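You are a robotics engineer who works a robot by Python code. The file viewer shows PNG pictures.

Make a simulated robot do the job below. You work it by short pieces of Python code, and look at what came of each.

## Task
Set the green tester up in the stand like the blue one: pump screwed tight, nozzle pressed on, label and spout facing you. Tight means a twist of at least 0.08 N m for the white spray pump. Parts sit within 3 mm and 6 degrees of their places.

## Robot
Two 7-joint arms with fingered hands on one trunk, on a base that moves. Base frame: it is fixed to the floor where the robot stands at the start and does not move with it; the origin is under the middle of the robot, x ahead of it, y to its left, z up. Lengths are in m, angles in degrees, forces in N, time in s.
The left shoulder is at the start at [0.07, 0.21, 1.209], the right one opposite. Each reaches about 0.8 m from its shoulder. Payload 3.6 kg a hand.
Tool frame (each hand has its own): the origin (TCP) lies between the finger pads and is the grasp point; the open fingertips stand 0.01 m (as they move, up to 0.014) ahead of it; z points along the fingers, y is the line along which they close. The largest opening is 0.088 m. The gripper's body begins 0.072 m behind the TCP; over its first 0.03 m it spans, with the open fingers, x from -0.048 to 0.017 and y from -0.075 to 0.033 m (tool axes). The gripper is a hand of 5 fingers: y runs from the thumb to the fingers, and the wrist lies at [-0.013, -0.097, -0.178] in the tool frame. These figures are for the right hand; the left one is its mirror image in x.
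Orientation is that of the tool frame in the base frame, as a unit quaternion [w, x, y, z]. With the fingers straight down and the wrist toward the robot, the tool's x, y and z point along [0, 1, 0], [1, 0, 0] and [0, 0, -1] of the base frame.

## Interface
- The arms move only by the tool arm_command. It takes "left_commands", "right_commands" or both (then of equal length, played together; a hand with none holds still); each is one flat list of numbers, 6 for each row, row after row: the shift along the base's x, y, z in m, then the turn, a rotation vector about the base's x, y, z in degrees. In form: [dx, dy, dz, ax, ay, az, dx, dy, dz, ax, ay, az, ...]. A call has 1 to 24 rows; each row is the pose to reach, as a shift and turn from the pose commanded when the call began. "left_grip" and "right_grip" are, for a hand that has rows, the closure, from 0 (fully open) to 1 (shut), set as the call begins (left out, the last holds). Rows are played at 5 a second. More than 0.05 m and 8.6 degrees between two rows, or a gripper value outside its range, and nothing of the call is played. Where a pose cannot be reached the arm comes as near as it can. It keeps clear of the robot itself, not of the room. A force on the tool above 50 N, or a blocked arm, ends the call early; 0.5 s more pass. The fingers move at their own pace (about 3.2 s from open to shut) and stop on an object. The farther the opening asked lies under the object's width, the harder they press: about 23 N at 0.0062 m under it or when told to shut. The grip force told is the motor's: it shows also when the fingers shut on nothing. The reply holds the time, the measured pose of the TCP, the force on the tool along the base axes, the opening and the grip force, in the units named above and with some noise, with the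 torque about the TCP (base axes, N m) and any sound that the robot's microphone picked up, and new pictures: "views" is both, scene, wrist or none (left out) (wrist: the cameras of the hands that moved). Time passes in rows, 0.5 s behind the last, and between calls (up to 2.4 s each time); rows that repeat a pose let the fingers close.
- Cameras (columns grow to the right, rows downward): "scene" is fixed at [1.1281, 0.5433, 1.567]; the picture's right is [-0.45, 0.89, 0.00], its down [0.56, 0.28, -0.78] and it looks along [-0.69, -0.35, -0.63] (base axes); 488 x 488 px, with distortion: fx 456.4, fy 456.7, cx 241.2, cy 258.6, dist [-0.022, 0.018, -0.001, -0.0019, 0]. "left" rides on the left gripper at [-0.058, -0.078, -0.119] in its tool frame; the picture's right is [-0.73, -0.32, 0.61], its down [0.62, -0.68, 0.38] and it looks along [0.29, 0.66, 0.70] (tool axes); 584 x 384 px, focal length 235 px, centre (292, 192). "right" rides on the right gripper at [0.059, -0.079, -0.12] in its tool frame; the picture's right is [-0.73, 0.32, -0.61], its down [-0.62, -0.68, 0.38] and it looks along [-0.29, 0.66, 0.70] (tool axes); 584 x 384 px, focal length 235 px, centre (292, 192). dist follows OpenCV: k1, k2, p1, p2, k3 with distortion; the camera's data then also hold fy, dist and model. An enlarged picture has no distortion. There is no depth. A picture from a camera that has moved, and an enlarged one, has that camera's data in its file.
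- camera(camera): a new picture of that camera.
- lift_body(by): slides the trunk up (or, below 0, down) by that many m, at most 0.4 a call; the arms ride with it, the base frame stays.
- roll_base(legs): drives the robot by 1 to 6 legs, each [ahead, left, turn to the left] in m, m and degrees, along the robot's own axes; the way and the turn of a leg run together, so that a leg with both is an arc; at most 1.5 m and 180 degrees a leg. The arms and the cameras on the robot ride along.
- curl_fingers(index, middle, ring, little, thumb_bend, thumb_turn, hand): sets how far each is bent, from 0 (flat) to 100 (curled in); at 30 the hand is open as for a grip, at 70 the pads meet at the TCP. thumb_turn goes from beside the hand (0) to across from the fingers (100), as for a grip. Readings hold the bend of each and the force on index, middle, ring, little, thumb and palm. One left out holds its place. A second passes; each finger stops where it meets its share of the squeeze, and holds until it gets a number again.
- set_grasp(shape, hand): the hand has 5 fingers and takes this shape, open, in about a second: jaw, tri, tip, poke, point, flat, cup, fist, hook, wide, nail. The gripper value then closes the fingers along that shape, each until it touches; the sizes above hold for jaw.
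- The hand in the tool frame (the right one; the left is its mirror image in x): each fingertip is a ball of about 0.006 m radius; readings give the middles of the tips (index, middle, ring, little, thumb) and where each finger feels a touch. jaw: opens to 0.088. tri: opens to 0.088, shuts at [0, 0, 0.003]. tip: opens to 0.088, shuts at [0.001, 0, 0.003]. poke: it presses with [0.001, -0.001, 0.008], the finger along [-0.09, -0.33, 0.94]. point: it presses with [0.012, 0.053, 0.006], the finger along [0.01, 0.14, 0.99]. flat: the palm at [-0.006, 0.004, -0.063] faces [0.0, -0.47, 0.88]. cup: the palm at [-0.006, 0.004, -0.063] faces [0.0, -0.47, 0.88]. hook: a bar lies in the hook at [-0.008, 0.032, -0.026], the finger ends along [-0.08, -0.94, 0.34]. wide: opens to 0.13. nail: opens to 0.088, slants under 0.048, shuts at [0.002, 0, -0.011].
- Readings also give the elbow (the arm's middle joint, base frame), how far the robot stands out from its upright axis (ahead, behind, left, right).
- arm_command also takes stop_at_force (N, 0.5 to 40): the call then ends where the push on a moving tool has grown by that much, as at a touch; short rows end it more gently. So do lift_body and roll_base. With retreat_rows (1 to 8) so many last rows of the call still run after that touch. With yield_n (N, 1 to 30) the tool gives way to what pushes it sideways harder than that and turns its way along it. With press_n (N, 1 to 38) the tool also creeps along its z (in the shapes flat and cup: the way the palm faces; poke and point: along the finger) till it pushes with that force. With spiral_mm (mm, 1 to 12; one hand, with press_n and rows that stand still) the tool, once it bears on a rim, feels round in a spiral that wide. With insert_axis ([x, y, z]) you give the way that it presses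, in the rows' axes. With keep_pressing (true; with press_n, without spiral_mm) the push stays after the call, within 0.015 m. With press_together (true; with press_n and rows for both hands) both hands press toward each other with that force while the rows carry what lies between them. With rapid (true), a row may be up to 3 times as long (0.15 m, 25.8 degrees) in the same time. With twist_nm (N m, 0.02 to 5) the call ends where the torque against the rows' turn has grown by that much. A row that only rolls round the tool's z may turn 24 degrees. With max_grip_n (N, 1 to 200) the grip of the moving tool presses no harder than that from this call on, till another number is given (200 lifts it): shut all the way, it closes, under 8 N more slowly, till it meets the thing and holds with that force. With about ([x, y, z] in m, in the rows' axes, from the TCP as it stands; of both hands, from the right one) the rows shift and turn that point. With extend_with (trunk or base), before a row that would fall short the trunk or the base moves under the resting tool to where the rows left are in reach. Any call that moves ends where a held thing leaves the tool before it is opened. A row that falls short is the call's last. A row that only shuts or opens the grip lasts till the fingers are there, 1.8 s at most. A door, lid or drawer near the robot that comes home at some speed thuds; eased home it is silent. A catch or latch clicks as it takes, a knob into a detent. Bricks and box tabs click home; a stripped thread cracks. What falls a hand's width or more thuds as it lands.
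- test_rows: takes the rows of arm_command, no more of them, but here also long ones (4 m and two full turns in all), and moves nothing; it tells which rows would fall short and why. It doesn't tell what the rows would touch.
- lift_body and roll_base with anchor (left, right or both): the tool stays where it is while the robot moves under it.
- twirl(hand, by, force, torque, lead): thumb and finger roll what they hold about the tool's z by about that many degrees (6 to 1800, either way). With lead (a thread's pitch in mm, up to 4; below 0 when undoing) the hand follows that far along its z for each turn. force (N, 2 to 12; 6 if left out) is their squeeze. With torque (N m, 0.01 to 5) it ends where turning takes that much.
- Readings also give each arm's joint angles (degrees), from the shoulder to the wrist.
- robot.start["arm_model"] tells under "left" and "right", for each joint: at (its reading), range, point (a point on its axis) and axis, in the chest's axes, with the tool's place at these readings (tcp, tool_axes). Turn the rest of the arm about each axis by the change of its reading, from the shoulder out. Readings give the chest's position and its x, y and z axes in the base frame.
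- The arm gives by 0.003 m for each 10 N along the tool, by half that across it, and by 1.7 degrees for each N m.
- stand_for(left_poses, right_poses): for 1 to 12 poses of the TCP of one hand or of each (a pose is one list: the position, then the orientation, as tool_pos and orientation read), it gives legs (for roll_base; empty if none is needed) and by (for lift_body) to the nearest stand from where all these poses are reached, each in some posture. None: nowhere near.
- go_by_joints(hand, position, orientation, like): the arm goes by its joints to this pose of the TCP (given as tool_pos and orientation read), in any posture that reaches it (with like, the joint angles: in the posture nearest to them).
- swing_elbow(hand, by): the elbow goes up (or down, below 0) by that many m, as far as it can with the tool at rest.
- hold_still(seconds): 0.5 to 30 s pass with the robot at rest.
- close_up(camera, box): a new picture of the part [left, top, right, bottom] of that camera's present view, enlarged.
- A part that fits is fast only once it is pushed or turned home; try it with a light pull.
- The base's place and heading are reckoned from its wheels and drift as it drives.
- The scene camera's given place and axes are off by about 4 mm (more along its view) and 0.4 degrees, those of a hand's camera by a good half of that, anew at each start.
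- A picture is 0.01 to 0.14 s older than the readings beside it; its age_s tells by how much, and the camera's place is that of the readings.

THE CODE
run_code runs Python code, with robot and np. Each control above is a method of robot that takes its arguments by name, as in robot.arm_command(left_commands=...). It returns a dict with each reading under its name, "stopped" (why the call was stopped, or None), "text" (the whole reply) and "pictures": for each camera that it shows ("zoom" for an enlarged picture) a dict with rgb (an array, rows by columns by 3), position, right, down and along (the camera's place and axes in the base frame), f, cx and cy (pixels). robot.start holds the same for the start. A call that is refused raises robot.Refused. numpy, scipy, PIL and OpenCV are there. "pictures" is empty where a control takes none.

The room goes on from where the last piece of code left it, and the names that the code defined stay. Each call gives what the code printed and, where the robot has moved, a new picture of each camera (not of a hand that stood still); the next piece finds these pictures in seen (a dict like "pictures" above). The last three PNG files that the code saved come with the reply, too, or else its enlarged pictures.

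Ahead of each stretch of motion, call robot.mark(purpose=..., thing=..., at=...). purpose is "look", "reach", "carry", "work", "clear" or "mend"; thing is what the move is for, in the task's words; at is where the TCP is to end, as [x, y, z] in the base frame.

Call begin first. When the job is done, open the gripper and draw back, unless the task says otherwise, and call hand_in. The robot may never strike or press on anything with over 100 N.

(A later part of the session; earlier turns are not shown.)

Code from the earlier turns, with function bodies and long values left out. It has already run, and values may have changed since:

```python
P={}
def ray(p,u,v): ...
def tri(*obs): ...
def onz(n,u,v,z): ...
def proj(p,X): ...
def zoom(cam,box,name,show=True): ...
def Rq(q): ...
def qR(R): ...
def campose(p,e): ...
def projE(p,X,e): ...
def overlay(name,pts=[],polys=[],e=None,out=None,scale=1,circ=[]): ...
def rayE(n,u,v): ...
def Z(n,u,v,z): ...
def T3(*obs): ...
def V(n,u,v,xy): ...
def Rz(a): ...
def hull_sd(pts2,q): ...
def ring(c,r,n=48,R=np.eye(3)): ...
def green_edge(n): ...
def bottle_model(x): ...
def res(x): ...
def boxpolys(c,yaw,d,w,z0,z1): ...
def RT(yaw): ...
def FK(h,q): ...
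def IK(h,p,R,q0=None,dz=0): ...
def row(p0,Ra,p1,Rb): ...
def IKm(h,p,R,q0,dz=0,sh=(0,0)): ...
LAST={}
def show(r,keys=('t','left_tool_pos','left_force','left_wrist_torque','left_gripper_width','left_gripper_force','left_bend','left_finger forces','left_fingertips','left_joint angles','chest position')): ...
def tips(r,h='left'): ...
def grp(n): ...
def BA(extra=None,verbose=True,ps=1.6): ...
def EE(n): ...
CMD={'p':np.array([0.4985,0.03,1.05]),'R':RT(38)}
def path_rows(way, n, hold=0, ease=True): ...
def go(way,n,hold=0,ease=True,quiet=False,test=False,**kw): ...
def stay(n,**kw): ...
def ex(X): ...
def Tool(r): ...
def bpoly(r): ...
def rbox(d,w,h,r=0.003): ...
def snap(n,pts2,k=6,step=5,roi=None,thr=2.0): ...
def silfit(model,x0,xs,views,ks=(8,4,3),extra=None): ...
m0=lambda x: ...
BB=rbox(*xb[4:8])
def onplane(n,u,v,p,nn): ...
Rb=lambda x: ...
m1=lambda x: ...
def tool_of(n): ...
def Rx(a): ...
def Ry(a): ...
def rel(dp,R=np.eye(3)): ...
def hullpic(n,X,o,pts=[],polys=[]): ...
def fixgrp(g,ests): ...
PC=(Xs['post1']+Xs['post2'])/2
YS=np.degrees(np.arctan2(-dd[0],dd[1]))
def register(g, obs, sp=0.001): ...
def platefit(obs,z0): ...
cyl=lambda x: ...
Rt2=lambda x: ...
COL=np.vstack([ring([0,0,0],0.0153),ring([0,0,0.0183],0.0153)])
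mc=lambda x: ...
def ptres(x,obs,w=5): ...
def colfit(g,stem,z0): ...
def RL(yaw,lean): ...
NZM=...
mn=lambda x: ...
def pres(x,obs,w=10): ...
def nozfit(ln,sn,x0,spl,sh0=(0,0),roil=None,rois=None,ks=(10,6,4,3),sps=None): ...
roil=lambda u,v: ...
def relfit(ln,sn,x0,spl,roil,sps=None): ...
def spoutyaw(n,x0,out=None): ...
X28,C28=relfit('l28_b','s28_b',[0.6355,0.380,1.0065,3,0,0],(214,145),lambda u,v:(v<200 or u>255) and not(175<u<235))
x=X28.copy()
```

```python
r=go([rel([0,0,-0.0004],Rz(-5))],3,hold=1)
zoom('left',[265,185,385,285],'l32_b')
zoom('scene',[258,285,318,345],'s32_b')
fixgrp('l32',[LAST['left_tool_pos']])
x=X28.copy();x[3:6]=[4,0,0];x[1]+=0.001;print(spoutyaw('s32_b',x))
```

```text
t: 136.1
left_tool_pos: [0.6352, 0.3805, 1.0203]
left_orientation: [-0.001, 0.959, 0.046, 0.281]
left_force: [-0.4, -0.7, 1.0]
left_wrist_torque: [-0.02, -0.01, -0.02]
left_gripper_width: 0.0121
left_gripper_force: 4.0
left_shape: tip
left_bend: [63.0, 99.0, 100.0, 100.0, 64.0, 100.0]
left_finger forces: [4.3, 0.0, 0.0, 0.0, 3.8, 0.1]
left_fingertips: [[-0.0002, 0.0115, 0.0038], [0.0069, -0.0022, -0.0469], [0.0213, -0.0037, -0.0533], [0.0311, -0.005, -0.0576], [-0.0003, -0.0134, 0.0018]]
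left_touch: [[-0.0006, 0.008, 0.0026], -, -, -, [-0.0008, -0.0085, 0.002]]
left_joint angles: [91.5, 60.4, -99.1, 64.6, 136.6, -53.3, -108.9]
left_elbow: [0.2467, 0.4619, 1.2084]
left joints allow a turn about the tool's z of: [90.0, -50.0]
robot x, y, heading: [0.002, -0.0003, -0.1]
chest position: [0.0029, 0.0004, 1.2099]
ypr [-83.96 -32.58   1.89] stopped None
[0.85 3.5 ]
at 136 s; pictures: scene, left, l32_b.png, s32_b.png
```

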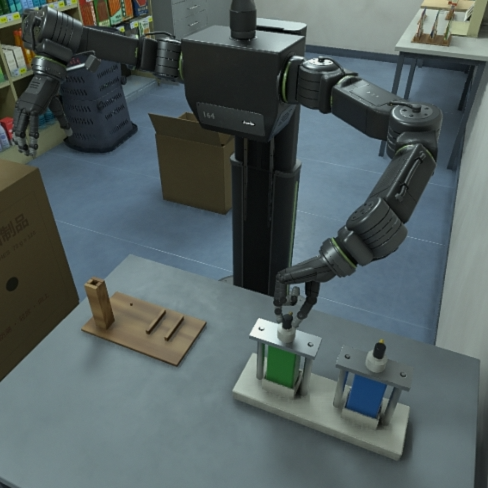

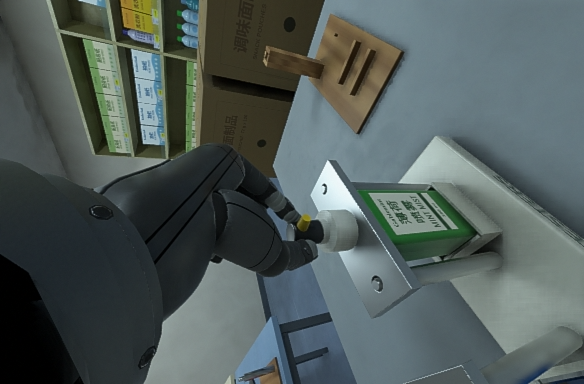

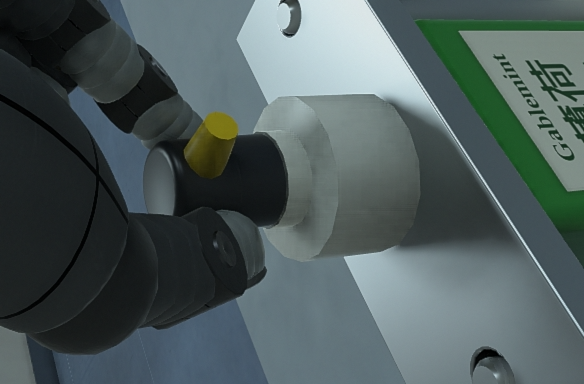

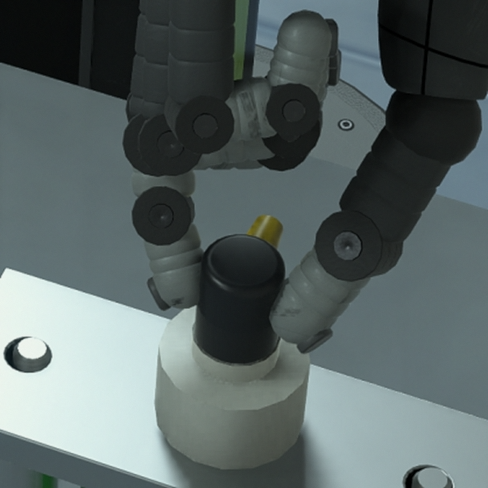

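```python
robot.mark(purpose='clear',thing='nozzle',at=[0.54,0.37,1.15])
r=stay(1,left_grip=0.55,quiet=True)
zoom('scene',[258,285,318,345],'s33_b',False)
sy=spoutyaw('s33_b',x);print(sy)
if abs(sy[1]-3.4)<2.5:
    way=[rel([-0.005,0,0.04]),rel([-0.095,-0.01,0.13],Rz(20))]
    go(way,9,test=True)
    r=go(way,9,left_grip=0.0)
    zoom('scene',[258,285,318,345],'s34_b',False)
    zoom('scene',[243,305,324,405],'s34_c',False)
    zoom('scene',[225,280,425,470],'s34_d')
    zoom('left',[200,150,500,384],'l34_b')
    print(spoutyaw('s34_b',x))
```

```text
137.9 [0.6354, 0.3808, 1.0204] [-0.6, -0.6, -0.8] 0.0389 None
[0.84 2.75]
every row is in reach
left fingertips at the last pose, as now bent (base frame): [[0.553, 0.348, 1.148], [0.523, 0.368, 1.188], [0.53, 0.374, 1.201], [0.534, 0.376, 1.212], [0.53, 0.396, 1.148]]
t: 140.3
left_tool_pos: [0.5396, 0.3699, 1.15]
left_orientation: [-0.049, 0.935, 0.214, 0.277]
left_force: [-1.0, -0.4, 0.0]
left_wrist_torque: [0.0, 0.03, 0.0]
left_gripper_width: 0.083
left_gripper_force: 0.0
left_shape: tip
left_bend: [30.0, 93.0, 95.0, 96.0, 33.0, 97.0]
left_finger forces: [0.0, 0.0, 0.0, 0.0, 0.0, 0.0]
left_fingertips: [[0.0001, 0.0491, 0.0024], [0.0073, -0.0039, -0.0404], [0.0204, -0.0062, -0.0461], [0.0309, -0.0078, -0.051], [0.0004, -0.0508, 0.001]]
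left_joint angles: [117.8, 80.3, -103.6, 103.0, 103.9, -53.7, -54.0]
left_elbow: [0.1456, 0.508, 1.2405]
left joints allow a turn about the tool's z of: [70.0, -100.0]
robot x, y, heading: [0.002, -0.0003, -0.1]
chest position: [0.0024, 0.0005, 1.2098]
ypr [-60.46 -29.83  14.03] stopped None
[0.92 2.5 ]
at 140 s; pictures: scene, left, s34_d.png, l34_b.png
```

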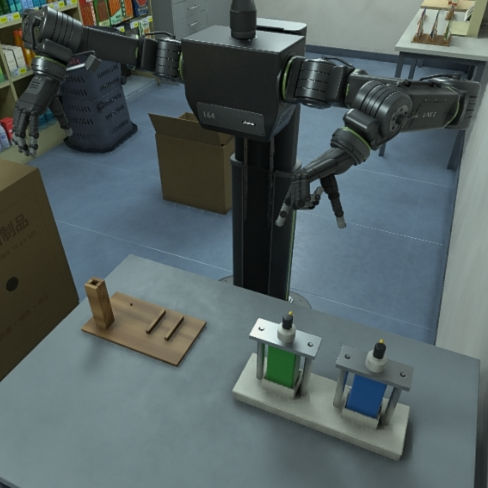

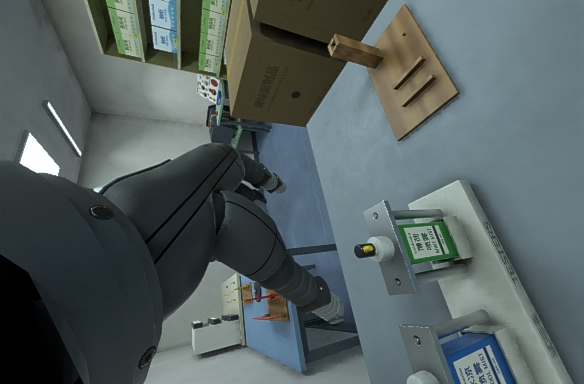

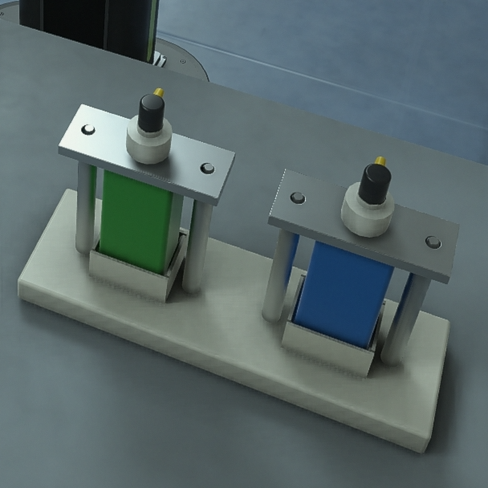

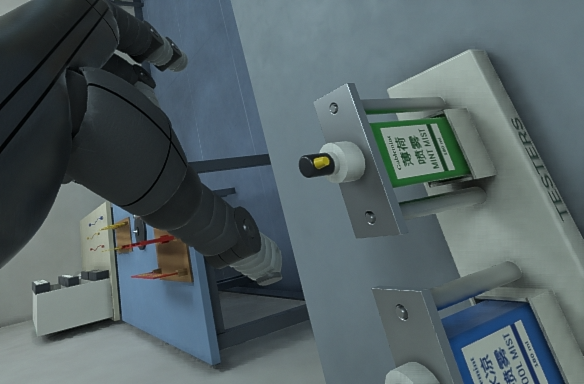

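```python
for n,c in(('s34_b',[0.636,0.3808]),('s26_blue',[0.6277,0.5307])):
    y,Q,m=silfit(lambda y:COL+[y[0],y[1],0.9832],c,[.001]*2,{n:None})
    vm=projE(P[n],np.array([*y,1.02]),EE(n))[0][1]
    z,Q,m2=silfit(lambda z:NZM+[y[0],y[1]+z[1],z[0]],[1.0066,0],[.001]*2,{n:lambda u,v:v<vm})
    print(n,'collar xy',np.round(y,4),'nozzle bottom z, side offset',np.round(z,4))
print('pocket centre',np.round(PC,4),'stand yaw',round(YS,1))
zoom('left',[345,185,485,300],'l34_c',False);fixgrp('l34',[LAST['left_tool_pos'],CMD['p']])
mb=lambda x:BB@Rz(x[2]).T+[x[0],x[1],0.8455]
xb2,Q,m=silfit(mb,[0.636,0.3808,2],[.001,.001,1],{'s34_c':lambda u,v:(u<200 and 220<v<350) or (u>250 and 265<v<330)},extra=lambda x:np.tile((x[0]-0.636)*1000,10));print('bottle',np.round(xb2,4),m)
hullpic('s34_c',mb(xb2),'a');overlay('l34_c',out='b');overlay('s34_b',out='c')
```

```text
s34_b collar xy [0.6361 0.3806] nozzle bottom z, side offset [ 1.0084 -0.    ]
s26_blue collar xy [0.6273 0.5306] nozzle bottom z, side offset [ 1.008  -0.0001]
pocket centre [0.6358 0.3802 0.9828] stand yaw 3.4
bottle [0.636  0.3808 1.8397] 0.008697759018963132
at 140 s; pictures: a.png, b.png, c.png
```

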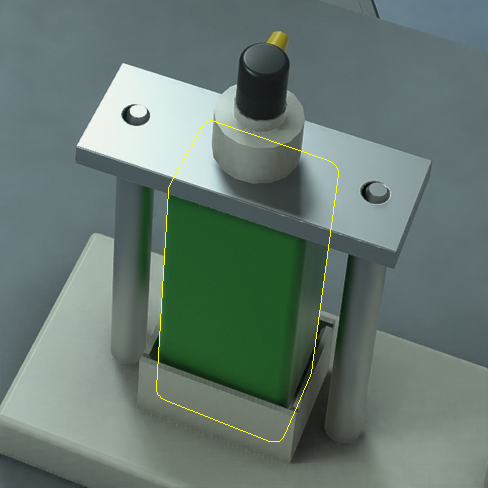

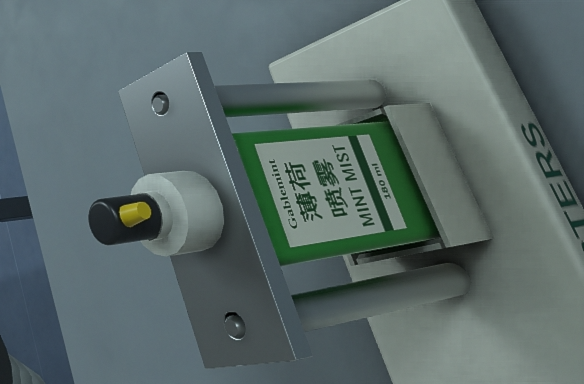

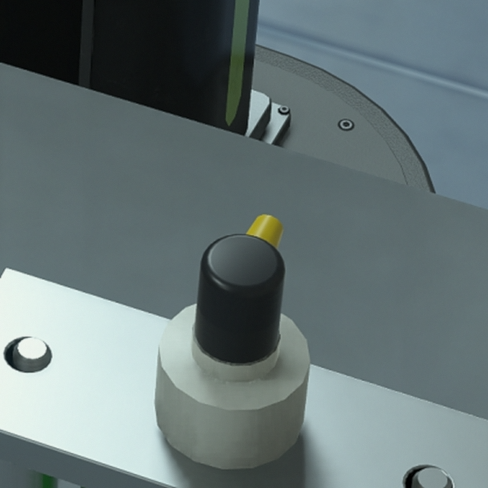

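Request:
hand_in()

```text
Handed in.
```

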